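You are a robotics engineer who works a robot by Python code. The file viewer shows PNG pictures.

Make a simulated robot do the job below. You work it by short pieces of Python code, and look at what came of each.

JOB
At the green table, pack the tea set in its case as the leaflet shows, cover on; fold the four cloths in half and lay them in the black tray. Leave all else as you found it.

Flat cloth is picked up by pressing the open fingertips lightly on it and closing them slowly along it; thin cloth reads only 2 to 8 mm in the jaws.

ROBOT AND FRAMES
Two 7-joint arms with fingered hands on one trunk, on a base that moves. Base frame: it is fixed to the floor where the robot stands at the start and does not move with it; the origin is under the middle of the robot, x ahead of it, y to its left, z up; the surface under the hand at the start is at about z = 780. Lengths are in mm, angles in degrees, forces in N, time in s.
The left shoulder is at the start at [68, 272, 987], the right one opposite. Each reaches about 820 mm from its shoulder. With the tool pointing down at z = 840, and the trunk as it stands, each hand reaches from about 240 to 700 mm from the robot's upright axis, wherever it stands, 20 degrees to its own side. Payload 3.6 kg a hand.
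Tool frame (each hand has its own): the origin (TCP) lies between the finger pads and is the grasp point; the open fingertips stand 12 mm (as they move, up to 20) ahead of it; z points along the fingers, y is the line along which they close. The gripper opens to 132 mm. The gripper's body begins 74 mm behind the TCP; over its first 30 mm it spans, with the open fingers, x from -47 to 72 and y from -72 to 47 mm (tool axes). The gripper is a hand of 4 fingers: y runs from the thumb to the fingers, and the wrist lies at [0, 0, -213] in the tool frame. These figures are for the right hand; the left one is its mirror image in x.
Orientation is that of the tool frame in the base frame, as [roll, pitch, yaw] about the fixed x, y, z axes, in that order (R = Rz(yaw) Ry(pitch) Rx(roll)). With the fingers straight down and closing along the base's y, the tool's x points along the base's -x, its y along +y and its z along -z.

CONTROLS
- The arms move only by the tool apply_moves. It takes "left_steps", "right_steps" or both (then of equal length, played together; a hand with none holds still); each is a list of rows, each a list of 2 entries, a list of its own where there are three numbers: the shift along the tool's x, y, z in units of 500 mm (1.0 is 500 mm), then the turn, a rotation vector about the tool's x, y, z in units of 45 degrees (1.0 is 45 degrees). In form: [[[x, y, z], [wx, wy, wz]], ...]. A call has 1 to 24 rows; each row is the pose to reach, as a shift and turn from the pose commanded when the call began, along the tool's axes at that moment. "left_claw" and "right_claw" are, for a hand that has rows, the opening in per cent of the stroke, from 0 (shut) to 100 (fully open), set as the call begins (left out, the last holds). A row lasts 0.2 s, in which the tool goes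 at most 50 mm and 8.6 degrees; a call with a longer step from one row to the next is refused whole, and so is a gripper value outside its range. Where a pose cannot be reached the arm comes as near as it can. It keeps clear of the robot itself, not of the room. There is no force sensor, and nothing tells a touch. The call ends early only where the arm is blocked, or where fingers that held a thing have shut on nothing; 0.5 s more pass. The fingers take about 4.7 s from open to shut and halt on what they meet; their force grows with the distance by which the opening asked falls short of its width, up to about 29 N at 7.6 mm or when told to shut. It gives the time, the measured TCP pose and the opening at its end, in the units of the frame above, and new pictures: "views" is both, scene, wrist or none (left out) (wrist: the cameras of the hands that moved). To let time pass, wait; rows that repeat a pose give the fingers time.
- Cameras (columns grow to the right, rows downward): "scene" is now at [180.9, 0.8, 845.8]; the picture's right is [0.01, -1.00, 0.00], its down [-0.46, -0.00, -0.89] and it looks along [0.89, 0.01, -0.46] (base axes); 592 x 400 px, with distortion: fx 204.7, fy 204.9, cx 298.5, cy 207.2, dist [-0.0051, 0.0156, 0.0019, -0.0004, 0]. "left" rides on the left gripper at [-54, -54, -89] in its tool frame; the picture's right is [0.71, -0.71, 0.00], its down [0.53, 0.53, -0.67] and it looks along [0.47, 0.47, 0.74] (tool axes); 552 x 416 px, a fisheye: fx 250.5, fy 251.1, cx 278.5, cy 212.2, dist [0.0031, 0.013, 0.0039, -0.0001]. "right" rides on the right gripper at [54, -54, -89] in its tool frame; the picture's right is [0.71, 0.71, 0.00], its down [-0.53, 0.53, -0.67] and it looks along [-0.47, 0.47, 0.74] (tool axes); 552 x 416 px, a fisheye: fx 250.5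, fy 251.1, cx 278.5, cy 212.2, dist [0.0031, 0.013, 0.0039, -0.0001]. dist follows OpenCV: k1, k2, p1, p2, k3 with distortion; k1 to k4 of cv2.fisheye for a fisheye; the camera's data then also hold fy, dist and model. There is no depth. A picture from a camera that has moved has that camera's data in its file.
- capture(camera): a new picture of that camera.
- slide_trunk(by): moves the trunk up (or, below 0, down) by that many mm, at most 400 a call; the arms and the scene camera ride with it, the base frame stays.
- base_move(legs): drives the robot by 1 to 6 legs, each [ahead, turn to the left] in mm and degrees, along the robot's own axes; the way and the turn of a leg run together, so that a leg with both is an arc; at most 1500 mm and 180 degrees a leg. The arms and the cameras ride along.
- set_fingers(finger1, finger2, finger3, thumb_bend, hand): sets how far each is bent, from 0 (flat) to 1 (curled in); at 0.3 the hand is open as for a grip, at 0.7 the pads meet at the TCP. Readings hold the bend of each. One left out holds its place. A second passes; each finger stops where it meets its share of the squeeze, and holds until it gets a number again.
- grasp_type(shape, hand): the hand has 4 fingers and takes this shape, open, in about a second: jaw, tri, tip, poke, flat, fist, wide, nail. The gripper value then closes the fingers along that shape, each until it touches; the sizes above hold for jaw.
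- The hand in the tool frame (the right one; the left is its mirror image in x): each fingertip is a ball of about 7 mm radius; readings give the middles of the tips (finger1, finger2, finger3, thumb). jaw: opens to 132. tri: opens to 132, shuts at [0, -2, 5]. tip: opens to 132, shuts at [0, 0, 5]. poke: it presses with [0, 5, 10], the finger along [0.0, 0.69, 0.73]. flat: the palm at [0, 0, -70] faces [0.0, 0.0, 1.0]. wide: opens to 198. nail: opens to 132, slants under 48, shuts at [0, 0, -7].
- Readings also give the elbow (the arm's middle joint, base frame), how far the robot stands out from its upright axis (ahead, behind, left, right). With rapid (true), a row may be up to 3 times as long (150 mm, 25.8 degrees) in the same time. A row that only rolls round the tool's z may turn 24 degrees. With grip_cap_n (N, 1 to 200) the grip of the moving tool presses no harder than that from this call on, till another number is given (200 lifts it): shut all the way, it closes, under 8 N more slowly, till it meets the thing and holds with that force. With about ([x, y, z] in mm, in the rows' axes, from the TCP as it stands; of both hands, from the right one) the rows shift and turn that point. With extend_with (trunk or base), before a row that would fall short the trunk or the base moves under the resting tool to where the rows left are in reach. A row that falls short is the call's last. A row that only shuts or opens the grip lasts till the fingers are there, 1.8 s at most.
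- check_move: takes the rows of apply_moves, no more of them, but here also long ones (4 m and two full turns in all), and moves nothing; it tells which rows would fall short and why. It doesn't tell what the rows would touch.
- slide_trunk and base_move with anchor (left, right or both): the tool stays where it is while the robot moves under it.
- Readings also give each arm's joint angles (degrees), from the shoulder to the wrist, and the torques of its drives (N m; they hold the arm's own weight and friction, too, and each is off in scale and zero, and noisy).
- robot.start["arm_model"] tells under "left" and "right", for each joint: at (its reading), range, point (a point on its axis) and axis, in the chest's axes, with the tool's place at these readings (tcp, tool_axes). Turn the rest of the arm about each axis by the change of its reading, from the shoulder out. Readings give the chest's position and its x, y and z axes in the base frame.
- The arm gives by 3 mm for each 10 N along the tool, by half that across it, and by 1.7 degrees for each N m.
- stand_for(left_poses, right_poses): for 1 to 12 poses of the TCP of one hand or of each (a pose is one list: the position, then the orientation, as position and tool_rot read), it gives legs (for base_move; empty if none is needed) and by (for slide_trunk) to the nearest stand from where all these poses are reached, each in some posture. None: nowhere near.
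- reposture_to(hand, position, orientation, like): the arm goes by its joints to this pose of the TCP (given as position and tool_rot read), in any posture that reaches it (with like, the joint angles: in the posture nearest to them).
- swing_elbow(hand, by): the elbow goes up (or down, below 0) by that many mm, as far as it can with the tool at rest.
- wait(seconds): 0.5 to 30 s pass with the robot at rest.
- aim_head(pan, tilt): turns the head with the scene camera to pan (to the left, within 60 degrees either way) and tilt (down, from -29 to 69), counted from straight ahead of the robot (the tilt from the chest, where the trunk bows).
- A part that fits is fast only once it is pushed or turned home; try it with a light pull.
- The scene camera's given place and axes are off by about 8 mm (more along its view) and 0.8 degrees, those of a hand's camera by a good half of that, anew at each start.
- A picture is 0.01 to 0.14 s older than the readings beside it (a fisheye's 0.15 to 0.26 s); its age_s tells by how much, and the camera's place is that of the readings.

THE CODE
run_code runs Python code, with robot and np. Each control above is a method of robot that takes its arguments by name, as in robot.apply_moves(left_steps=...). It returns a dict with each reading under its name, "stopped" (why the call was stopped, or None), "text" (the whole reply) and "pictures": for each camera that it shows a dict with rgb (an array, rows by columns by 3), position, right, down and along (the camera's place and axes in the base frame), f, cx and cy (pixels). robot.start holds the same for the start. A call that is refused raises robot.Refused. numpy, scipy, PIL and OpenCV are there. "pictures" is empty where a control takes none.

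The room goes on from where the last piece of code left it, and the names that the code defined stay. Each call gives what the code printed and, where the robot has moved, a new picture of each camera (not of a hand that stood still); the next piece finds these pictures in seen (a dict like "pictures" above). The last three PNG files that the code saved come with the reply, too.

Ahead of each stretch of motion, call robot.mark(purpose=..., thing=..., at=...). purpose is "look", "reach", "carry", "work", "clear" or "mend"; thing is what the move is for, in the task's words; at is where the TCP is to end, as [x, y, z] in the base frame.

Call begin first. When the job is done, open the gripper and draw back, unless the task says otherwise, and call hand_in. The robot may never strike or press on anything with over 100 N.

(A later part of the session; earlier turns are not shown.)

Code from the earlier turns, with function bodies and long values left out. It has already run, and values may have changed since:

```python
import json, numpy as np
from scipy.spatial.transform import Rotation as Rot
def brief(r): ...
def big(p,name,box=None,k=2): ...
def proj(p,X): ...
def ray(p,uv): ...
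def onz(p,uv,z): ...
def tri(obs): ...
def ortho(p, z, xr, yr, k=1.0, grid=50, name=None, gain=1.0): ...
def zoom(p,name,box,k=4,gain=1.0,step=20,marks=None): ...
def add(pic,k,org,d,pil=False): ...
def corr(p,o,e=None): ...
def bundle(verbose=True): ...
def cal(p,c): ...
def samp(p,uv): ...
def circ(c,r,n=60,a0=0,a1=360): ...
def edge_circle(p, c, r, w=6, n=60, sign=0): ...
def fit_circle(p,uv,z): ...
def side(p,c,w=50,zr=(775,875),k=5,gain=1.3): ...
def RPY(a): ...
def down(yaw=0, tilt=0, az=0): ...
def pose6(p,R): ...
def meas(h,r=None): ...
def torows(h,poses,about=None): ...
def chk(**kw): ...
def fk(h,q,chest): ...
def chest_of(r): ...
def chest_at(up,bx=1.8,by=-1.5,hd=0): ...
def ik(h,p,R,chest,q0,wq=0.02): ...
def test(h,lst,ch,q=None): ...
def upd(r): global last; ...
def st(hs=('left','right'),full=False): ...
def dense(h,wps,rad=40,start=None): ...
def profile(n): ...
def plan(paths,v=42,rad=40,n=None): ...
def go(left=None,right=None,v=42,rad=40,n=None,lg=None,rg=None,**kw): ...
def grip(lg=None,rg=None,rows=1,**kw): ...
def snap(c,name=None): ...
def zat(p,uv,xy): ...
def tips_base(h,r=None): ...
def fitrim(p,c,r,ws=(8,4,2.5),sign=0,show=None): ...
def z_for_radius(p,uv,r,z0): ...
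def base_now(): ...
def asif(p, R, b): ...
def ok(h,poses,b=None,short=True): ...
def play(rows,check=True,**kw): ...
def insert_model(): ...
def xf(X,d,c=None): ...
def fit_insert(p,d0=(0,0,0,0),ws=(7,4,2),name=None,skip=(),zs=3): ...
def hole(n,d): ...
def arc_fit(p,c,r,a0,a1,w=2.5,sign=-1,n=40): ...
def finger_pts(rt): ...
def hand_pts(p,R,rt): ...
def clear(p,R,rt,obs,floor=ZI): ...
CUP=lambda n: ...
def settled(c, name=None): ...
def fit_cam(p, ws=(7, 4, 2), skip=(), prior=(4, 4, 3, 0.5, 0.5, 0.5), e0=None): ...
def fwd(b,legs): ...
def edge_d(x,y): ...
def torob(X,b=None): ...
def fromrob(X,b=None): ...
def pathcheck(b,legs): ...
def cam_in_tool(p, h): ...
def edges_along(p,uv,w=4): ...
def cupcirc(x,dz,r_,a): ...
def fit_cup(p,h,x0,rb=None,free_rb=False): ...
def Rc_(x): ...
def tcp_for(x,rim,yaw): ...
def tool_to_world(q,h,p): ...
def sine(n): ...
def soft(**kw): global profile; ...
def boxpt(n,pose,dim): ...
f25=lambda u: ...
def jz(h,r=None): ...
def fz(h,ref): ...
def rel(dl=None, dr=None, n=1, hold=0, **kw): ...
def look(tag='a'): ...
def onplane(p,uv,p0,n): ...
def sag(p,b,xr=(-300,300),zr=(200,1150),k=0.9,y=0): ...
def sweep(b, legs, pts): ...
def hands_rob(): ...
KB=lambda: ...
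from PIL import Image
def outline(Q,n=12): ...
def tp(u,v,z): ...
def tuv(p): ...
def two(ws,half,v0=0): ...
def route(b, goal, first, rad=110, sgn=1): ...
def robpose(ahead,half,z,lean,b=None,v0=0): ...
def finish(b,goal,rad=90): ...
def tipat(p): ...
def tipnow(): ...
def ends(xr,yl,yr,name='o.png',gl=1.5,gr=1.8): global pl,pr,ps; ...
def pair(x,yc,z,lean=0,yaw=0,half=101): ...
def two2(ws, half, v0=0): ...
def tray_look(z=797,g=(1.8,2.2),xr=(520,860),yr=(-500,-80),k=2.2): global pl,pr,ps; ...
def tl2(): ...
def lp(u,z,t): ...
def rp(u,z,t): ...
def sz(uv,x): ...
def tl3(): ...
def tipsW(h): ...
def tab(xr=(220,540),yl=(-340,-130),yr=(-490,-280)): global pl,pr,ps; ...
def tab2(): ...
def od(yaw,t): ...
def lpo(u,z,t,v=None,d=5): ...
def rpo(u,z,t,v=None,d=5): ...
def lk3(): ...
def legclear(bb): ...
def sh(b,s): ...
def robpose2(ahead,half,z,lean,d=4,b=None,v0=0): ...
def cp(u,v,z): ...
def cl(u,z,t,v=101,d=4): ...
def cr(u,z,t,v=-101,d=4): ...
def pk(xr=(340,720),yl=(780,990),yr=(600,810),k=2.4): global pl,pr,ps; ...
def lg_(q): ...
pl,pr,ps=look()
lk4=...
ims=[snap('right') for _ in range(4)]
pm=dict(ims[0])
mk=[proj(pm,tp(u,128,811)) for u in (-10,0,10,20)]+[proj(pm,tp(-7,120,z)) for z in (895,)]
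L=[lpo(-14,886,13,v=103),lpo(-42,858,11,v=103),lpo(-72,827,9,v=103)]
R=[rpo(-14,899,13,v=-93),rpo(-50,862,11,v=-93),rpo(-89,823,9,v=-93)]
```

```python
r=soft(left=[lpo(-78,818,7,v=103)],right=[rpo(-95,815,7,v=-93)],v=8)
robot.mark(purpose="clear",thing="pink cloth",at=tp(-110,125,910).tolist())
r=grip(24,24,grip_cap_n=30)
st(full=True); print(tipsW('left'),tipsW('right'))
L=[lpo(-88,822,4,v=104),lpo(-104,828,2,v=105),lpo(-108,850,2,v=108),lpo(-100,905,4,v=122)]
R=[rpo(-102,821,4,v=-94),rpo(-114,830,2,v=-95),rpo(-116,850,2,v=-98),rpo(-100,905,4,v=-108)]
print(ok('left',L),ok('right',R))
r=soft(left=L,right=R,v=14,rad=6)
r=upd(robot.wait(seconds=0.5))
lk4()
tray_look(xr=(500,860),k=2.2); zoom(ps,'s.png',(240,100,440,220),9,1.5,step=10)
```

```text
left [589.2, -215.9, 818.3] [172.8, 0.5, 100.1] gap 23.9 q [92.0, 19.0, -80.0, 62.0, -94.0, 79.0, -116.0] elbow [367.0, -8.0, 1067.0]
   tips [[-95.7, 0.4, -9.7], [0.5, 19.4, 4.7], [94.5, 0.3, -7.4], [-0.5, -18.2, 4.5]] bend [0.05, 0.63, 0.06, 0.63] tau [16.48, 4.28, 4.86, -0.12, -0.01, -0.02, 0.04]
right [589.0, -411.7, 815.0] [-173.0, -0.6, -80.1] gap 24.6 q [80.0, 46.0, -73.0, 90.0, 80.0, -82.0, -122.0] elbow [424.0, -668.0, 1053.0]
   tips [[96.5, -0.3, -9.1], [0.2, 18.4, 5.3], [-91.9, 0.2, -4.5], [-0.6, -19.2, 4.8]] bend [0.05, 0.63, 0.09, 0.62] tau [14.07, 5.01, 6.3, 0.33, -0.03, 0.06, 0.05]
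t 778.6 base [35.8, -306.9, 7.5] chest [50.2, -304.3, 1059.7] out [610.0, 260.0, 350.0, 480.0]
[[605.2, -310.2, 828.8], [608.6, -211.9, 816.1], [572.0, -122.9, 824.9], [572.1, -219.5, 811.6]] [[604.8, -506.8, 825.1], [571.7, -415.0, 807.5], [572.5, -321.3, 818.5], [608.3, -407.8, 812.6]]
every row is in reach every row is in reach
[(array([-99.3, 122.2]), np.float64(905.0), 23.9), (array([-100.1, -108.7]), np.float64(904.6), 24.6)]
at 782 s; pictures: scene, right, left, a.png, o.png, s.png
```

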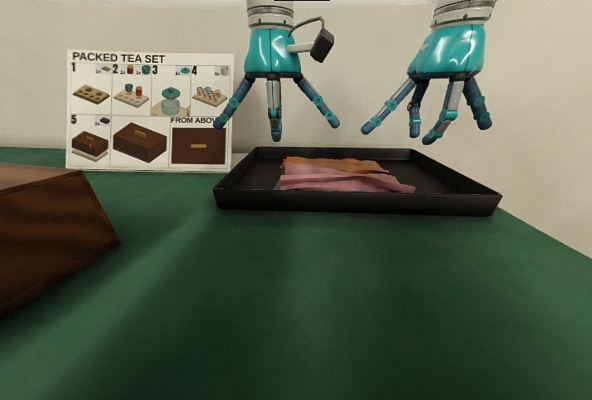

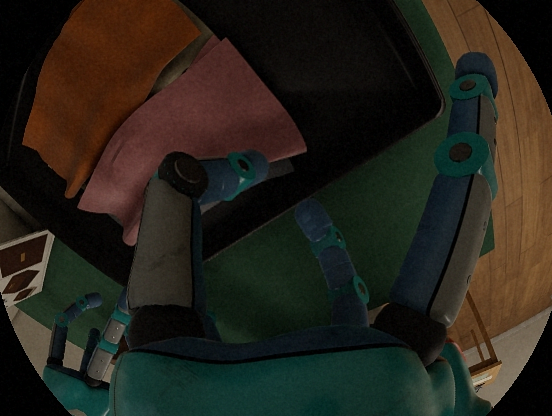

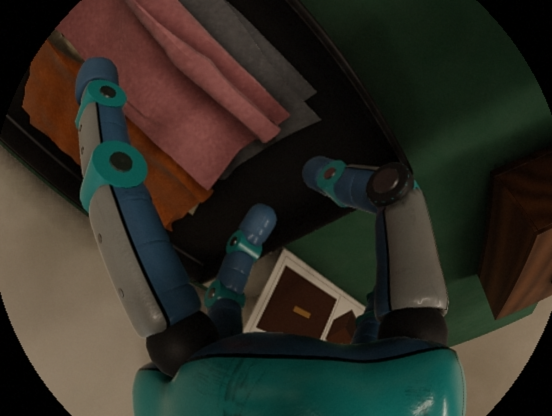

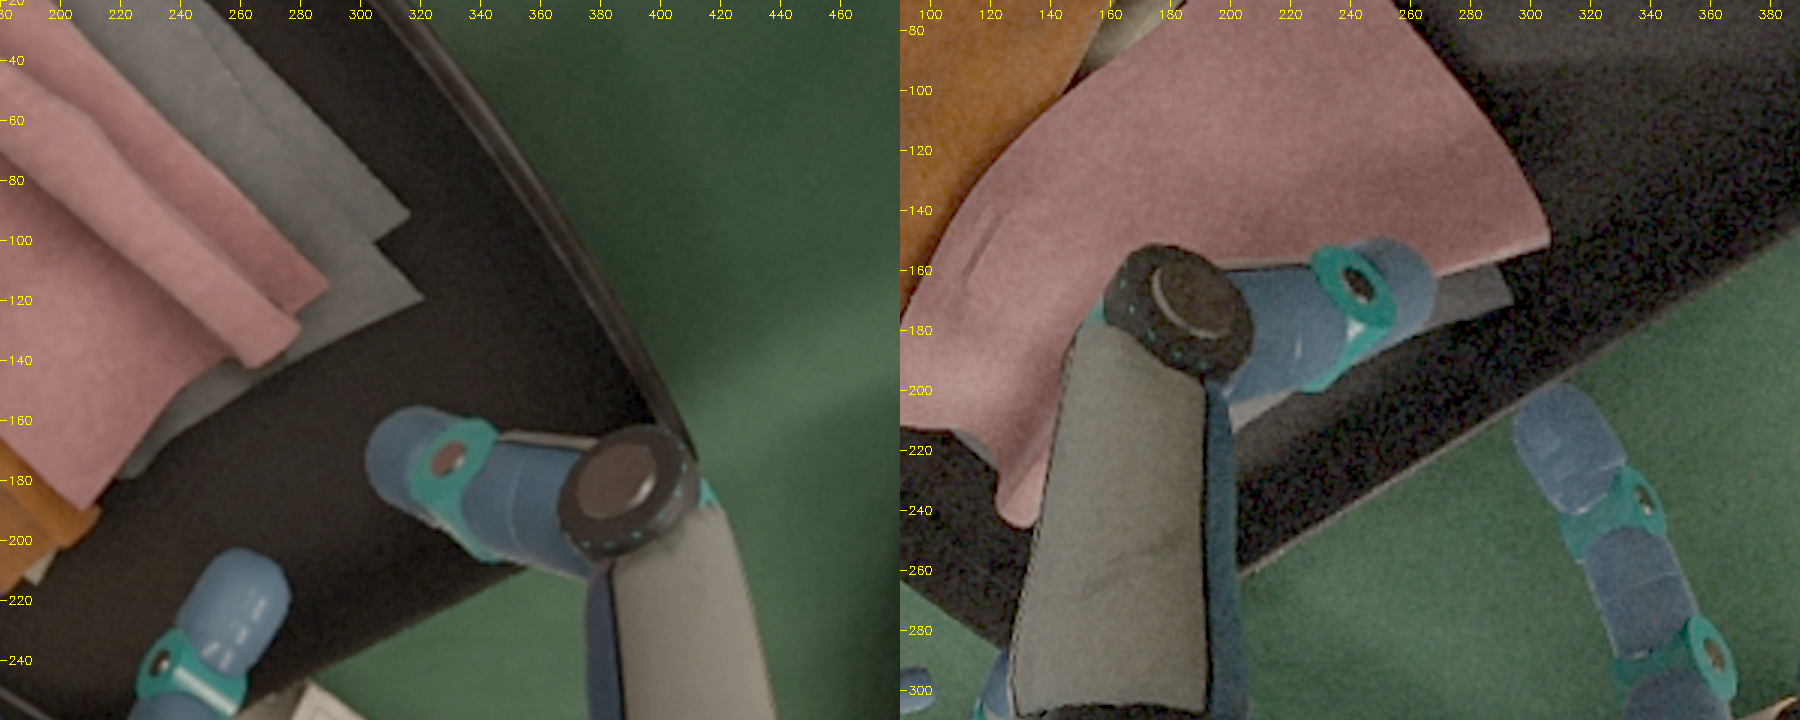

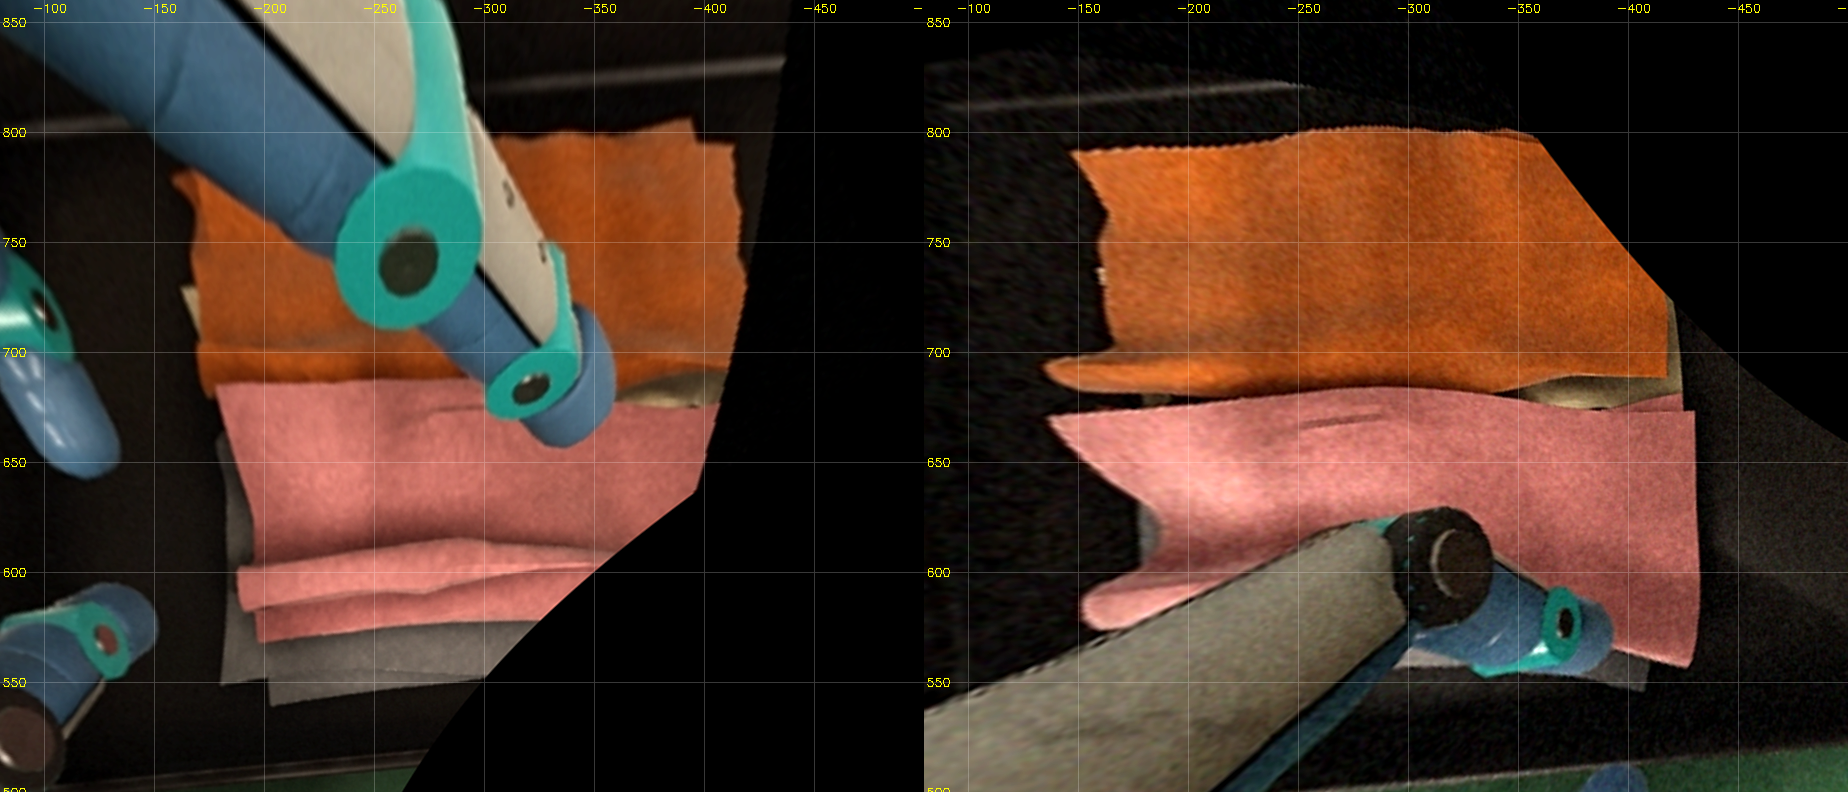

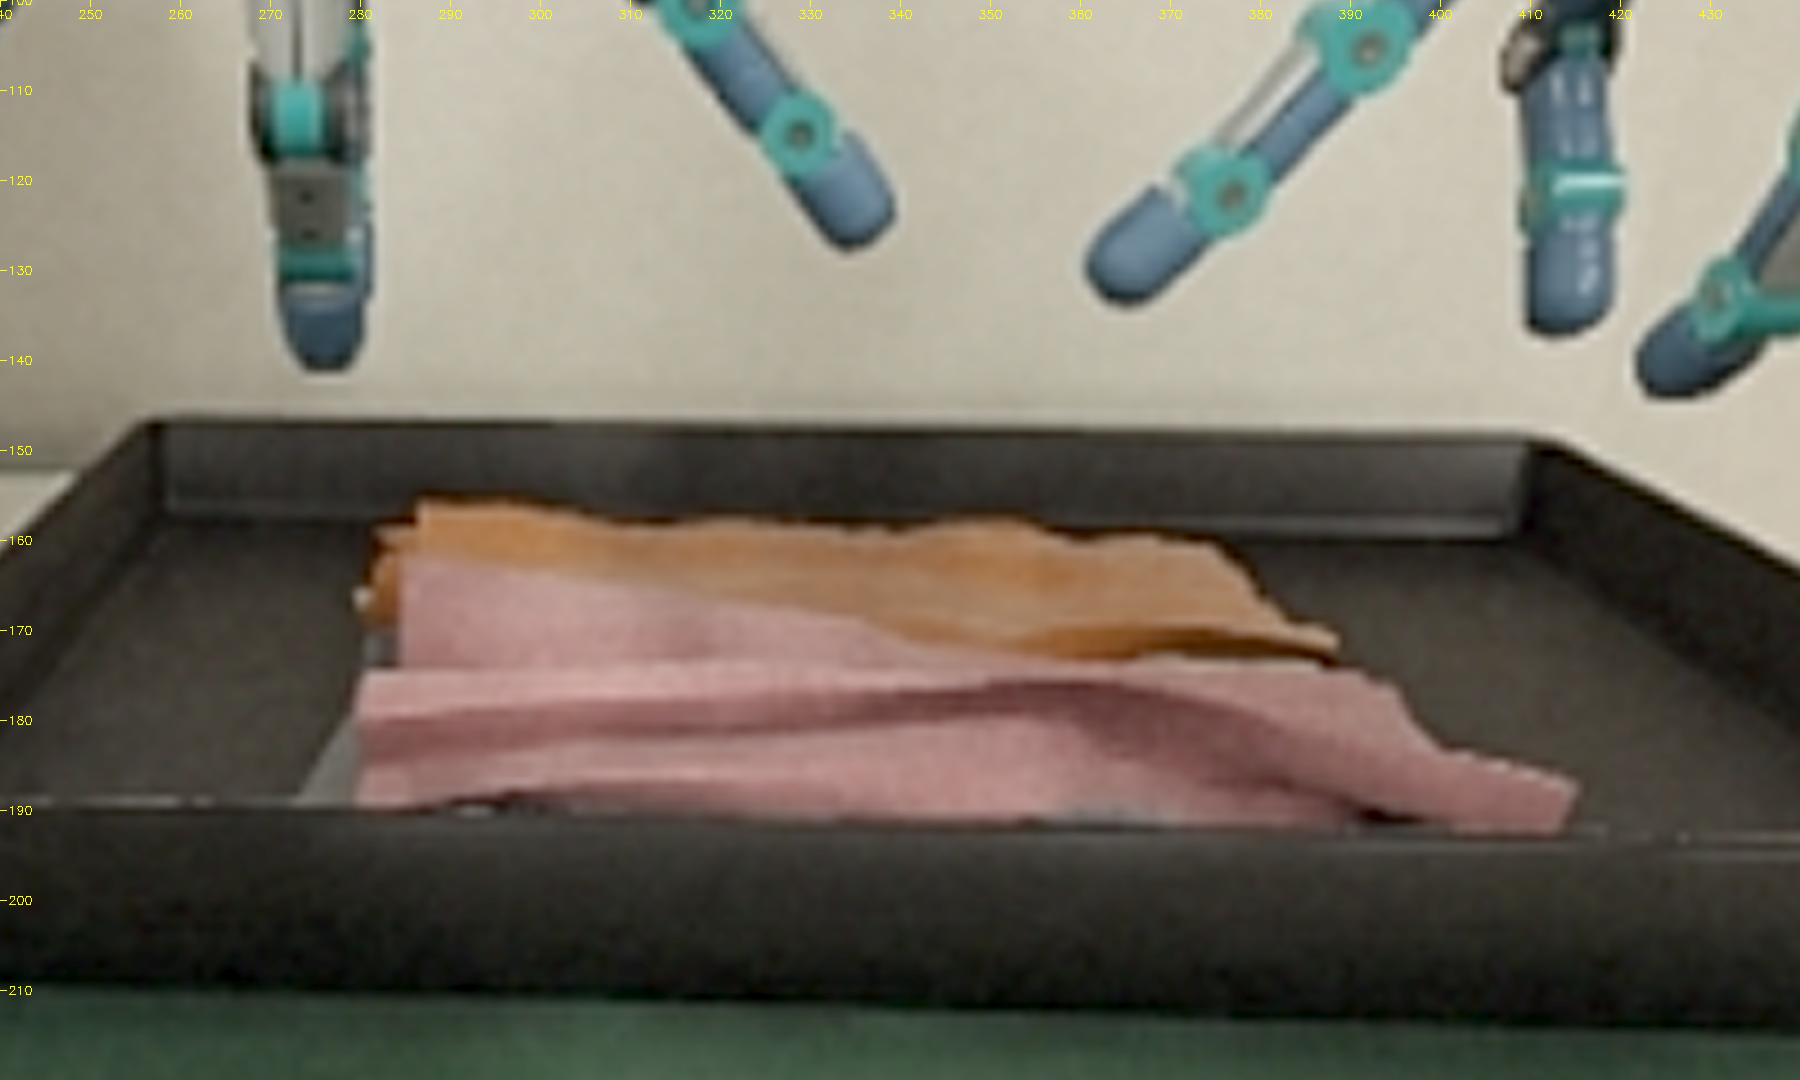

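```python
a,c=robpose2(450,135,1010,8,d=0)
robot.mark(purpose="clear",thing="pink cloth",at=a[0].tolist())
print(ok('left',[a]),ok('right',[c]))
r=soft(left=[a],right=[c],v=30,lg=132,rg=132,grip_cap_n=200)
r=upd(robot.wait(seconds=3))
st()
pl,pr,ps=snap('left'),snap('right'),snap('scene')
Image.fromarray(np.hstack([ortho(pr,800,(480,860),(-560,-60),k=1.9,gain=2.1),ortho(pl,800,(480,860),(-560,-60),k=1.9,gain=1.7)])).save('o.png')
Rz=Rot.from_euler('z',-4.1,degrees=True)
cs=np.array([np.array([310.3,122.2,0])+Rz.apply([a_*92,b_*136,0])+[0,0,z] for a_ in(-1,1) for b_ in(-1,1) for z in (882,786)])
zoom(pl,'a.png',(340,60,552,340),4,1.9,marks=proj(pl,cs))
zoom(ps,'s.png',(0,20,592,400),3,1.3,marks=proj(ps,cs))
```

```text
every row is in reach every row is in reach
left [464.5, -114.3, 1010.1] [172.1, -0.1, 97.3] gap 130.0 q [102.0, 52.0, -68.0, 104.0, -79.0, 96.0, -105.0] elbow [305.0, 136.0, 1174.0]
right [500.3, -381.4, 1009.6] [-172.3, -0.3, -82.8] gap 129.8 q [98.0, 50.0, -62.0, 104.0, 98.0, -100.0, -104.0] elbow [417.0, -661.0, 1156.0]
t 787.1 base [35.8, -306.9, 7.5] chest [50.3, -304.4, 1059.1] out [530.0, 260.0, 460.0, 460.0]
at 787 s; pictures: scene, right, left, o.png, a.png, s.png
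```

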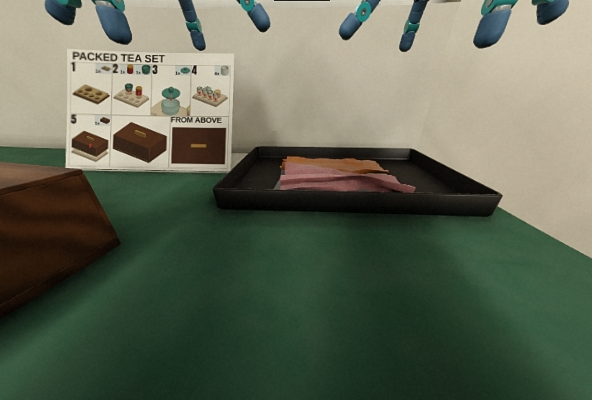

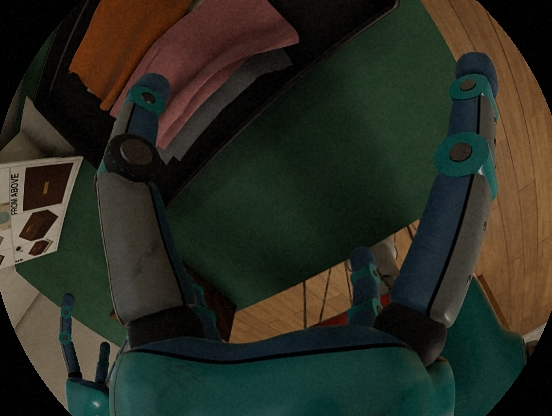

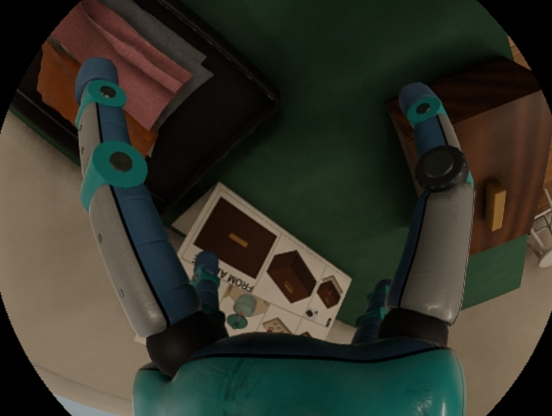

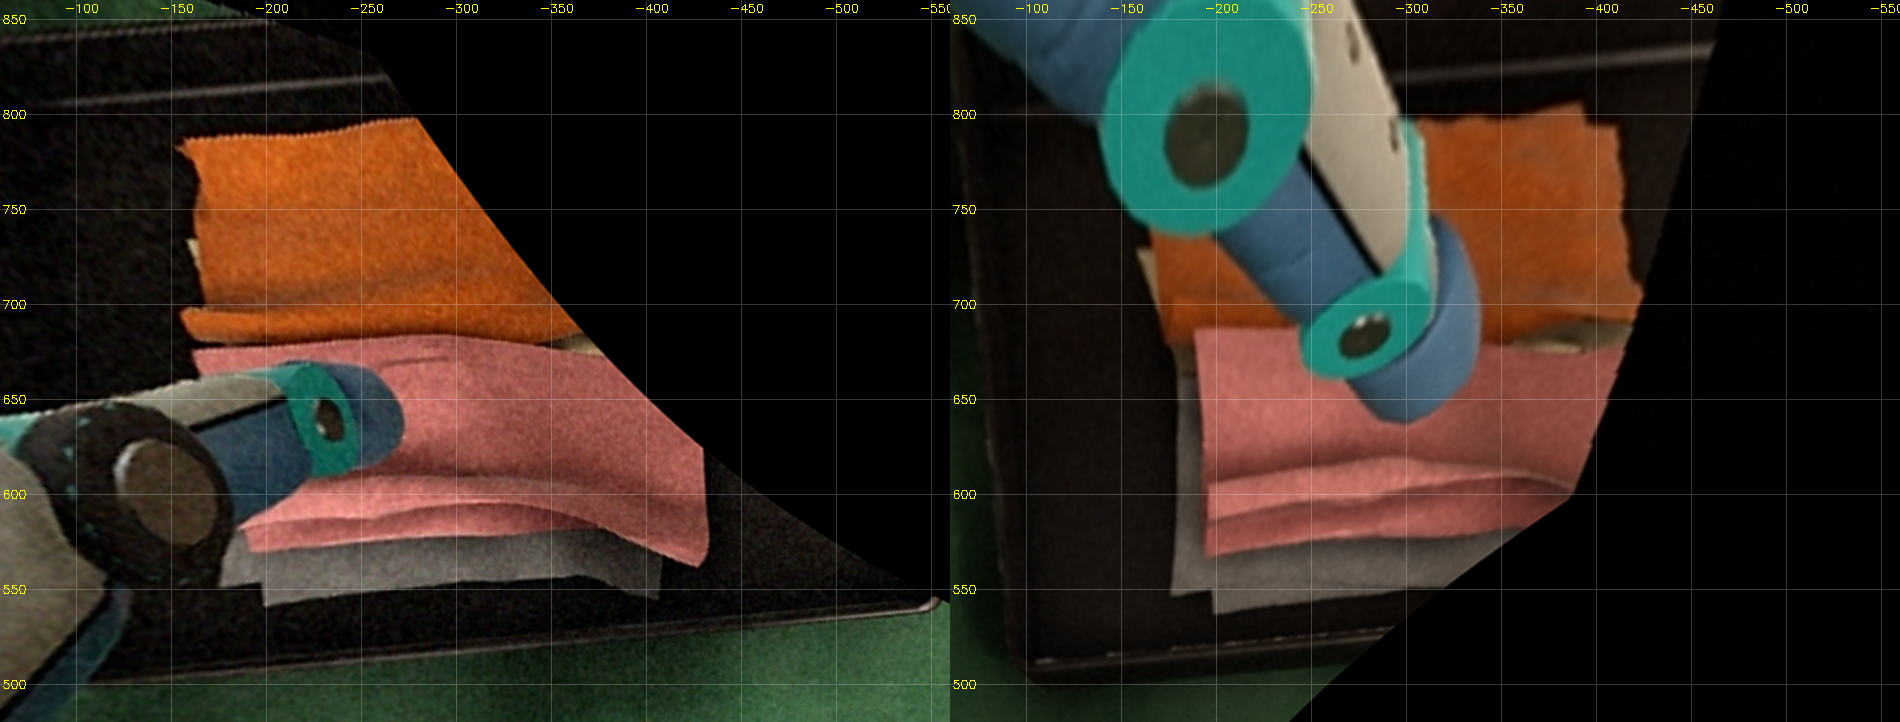

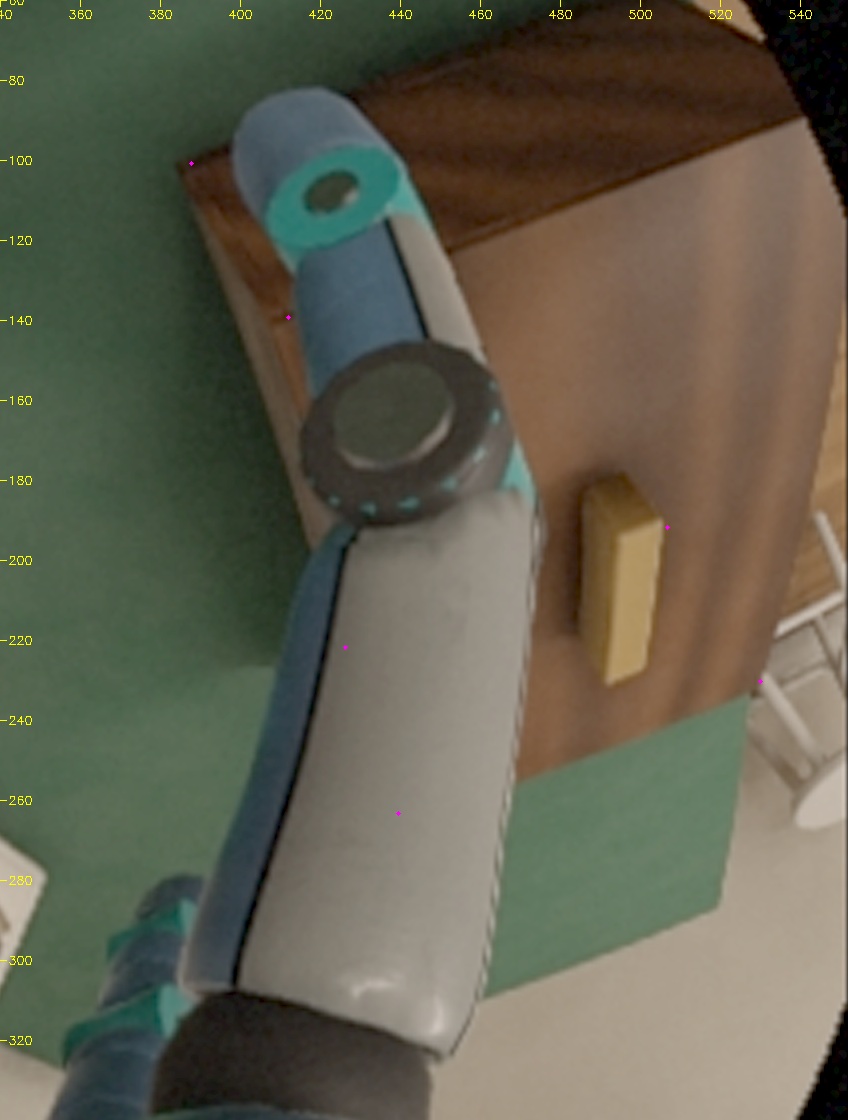

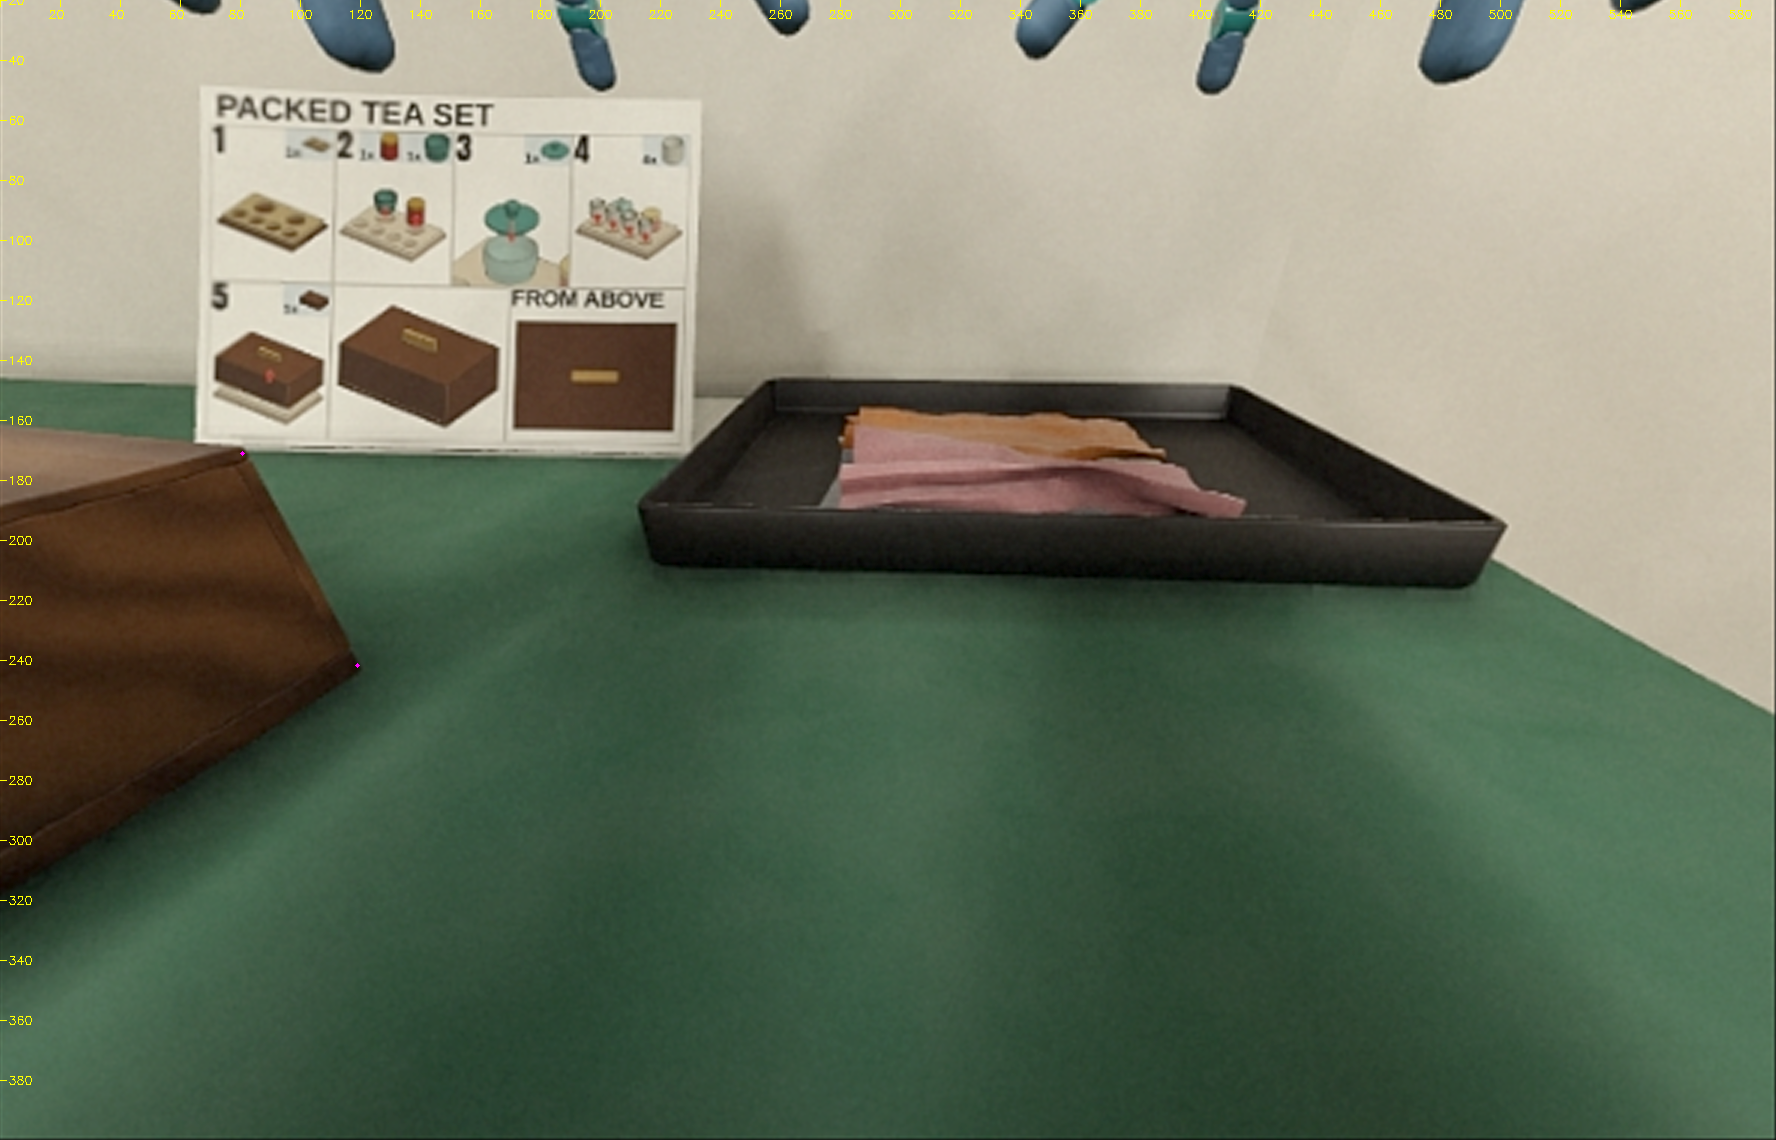

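Request:
hand_in()

```text
Handed in.
```

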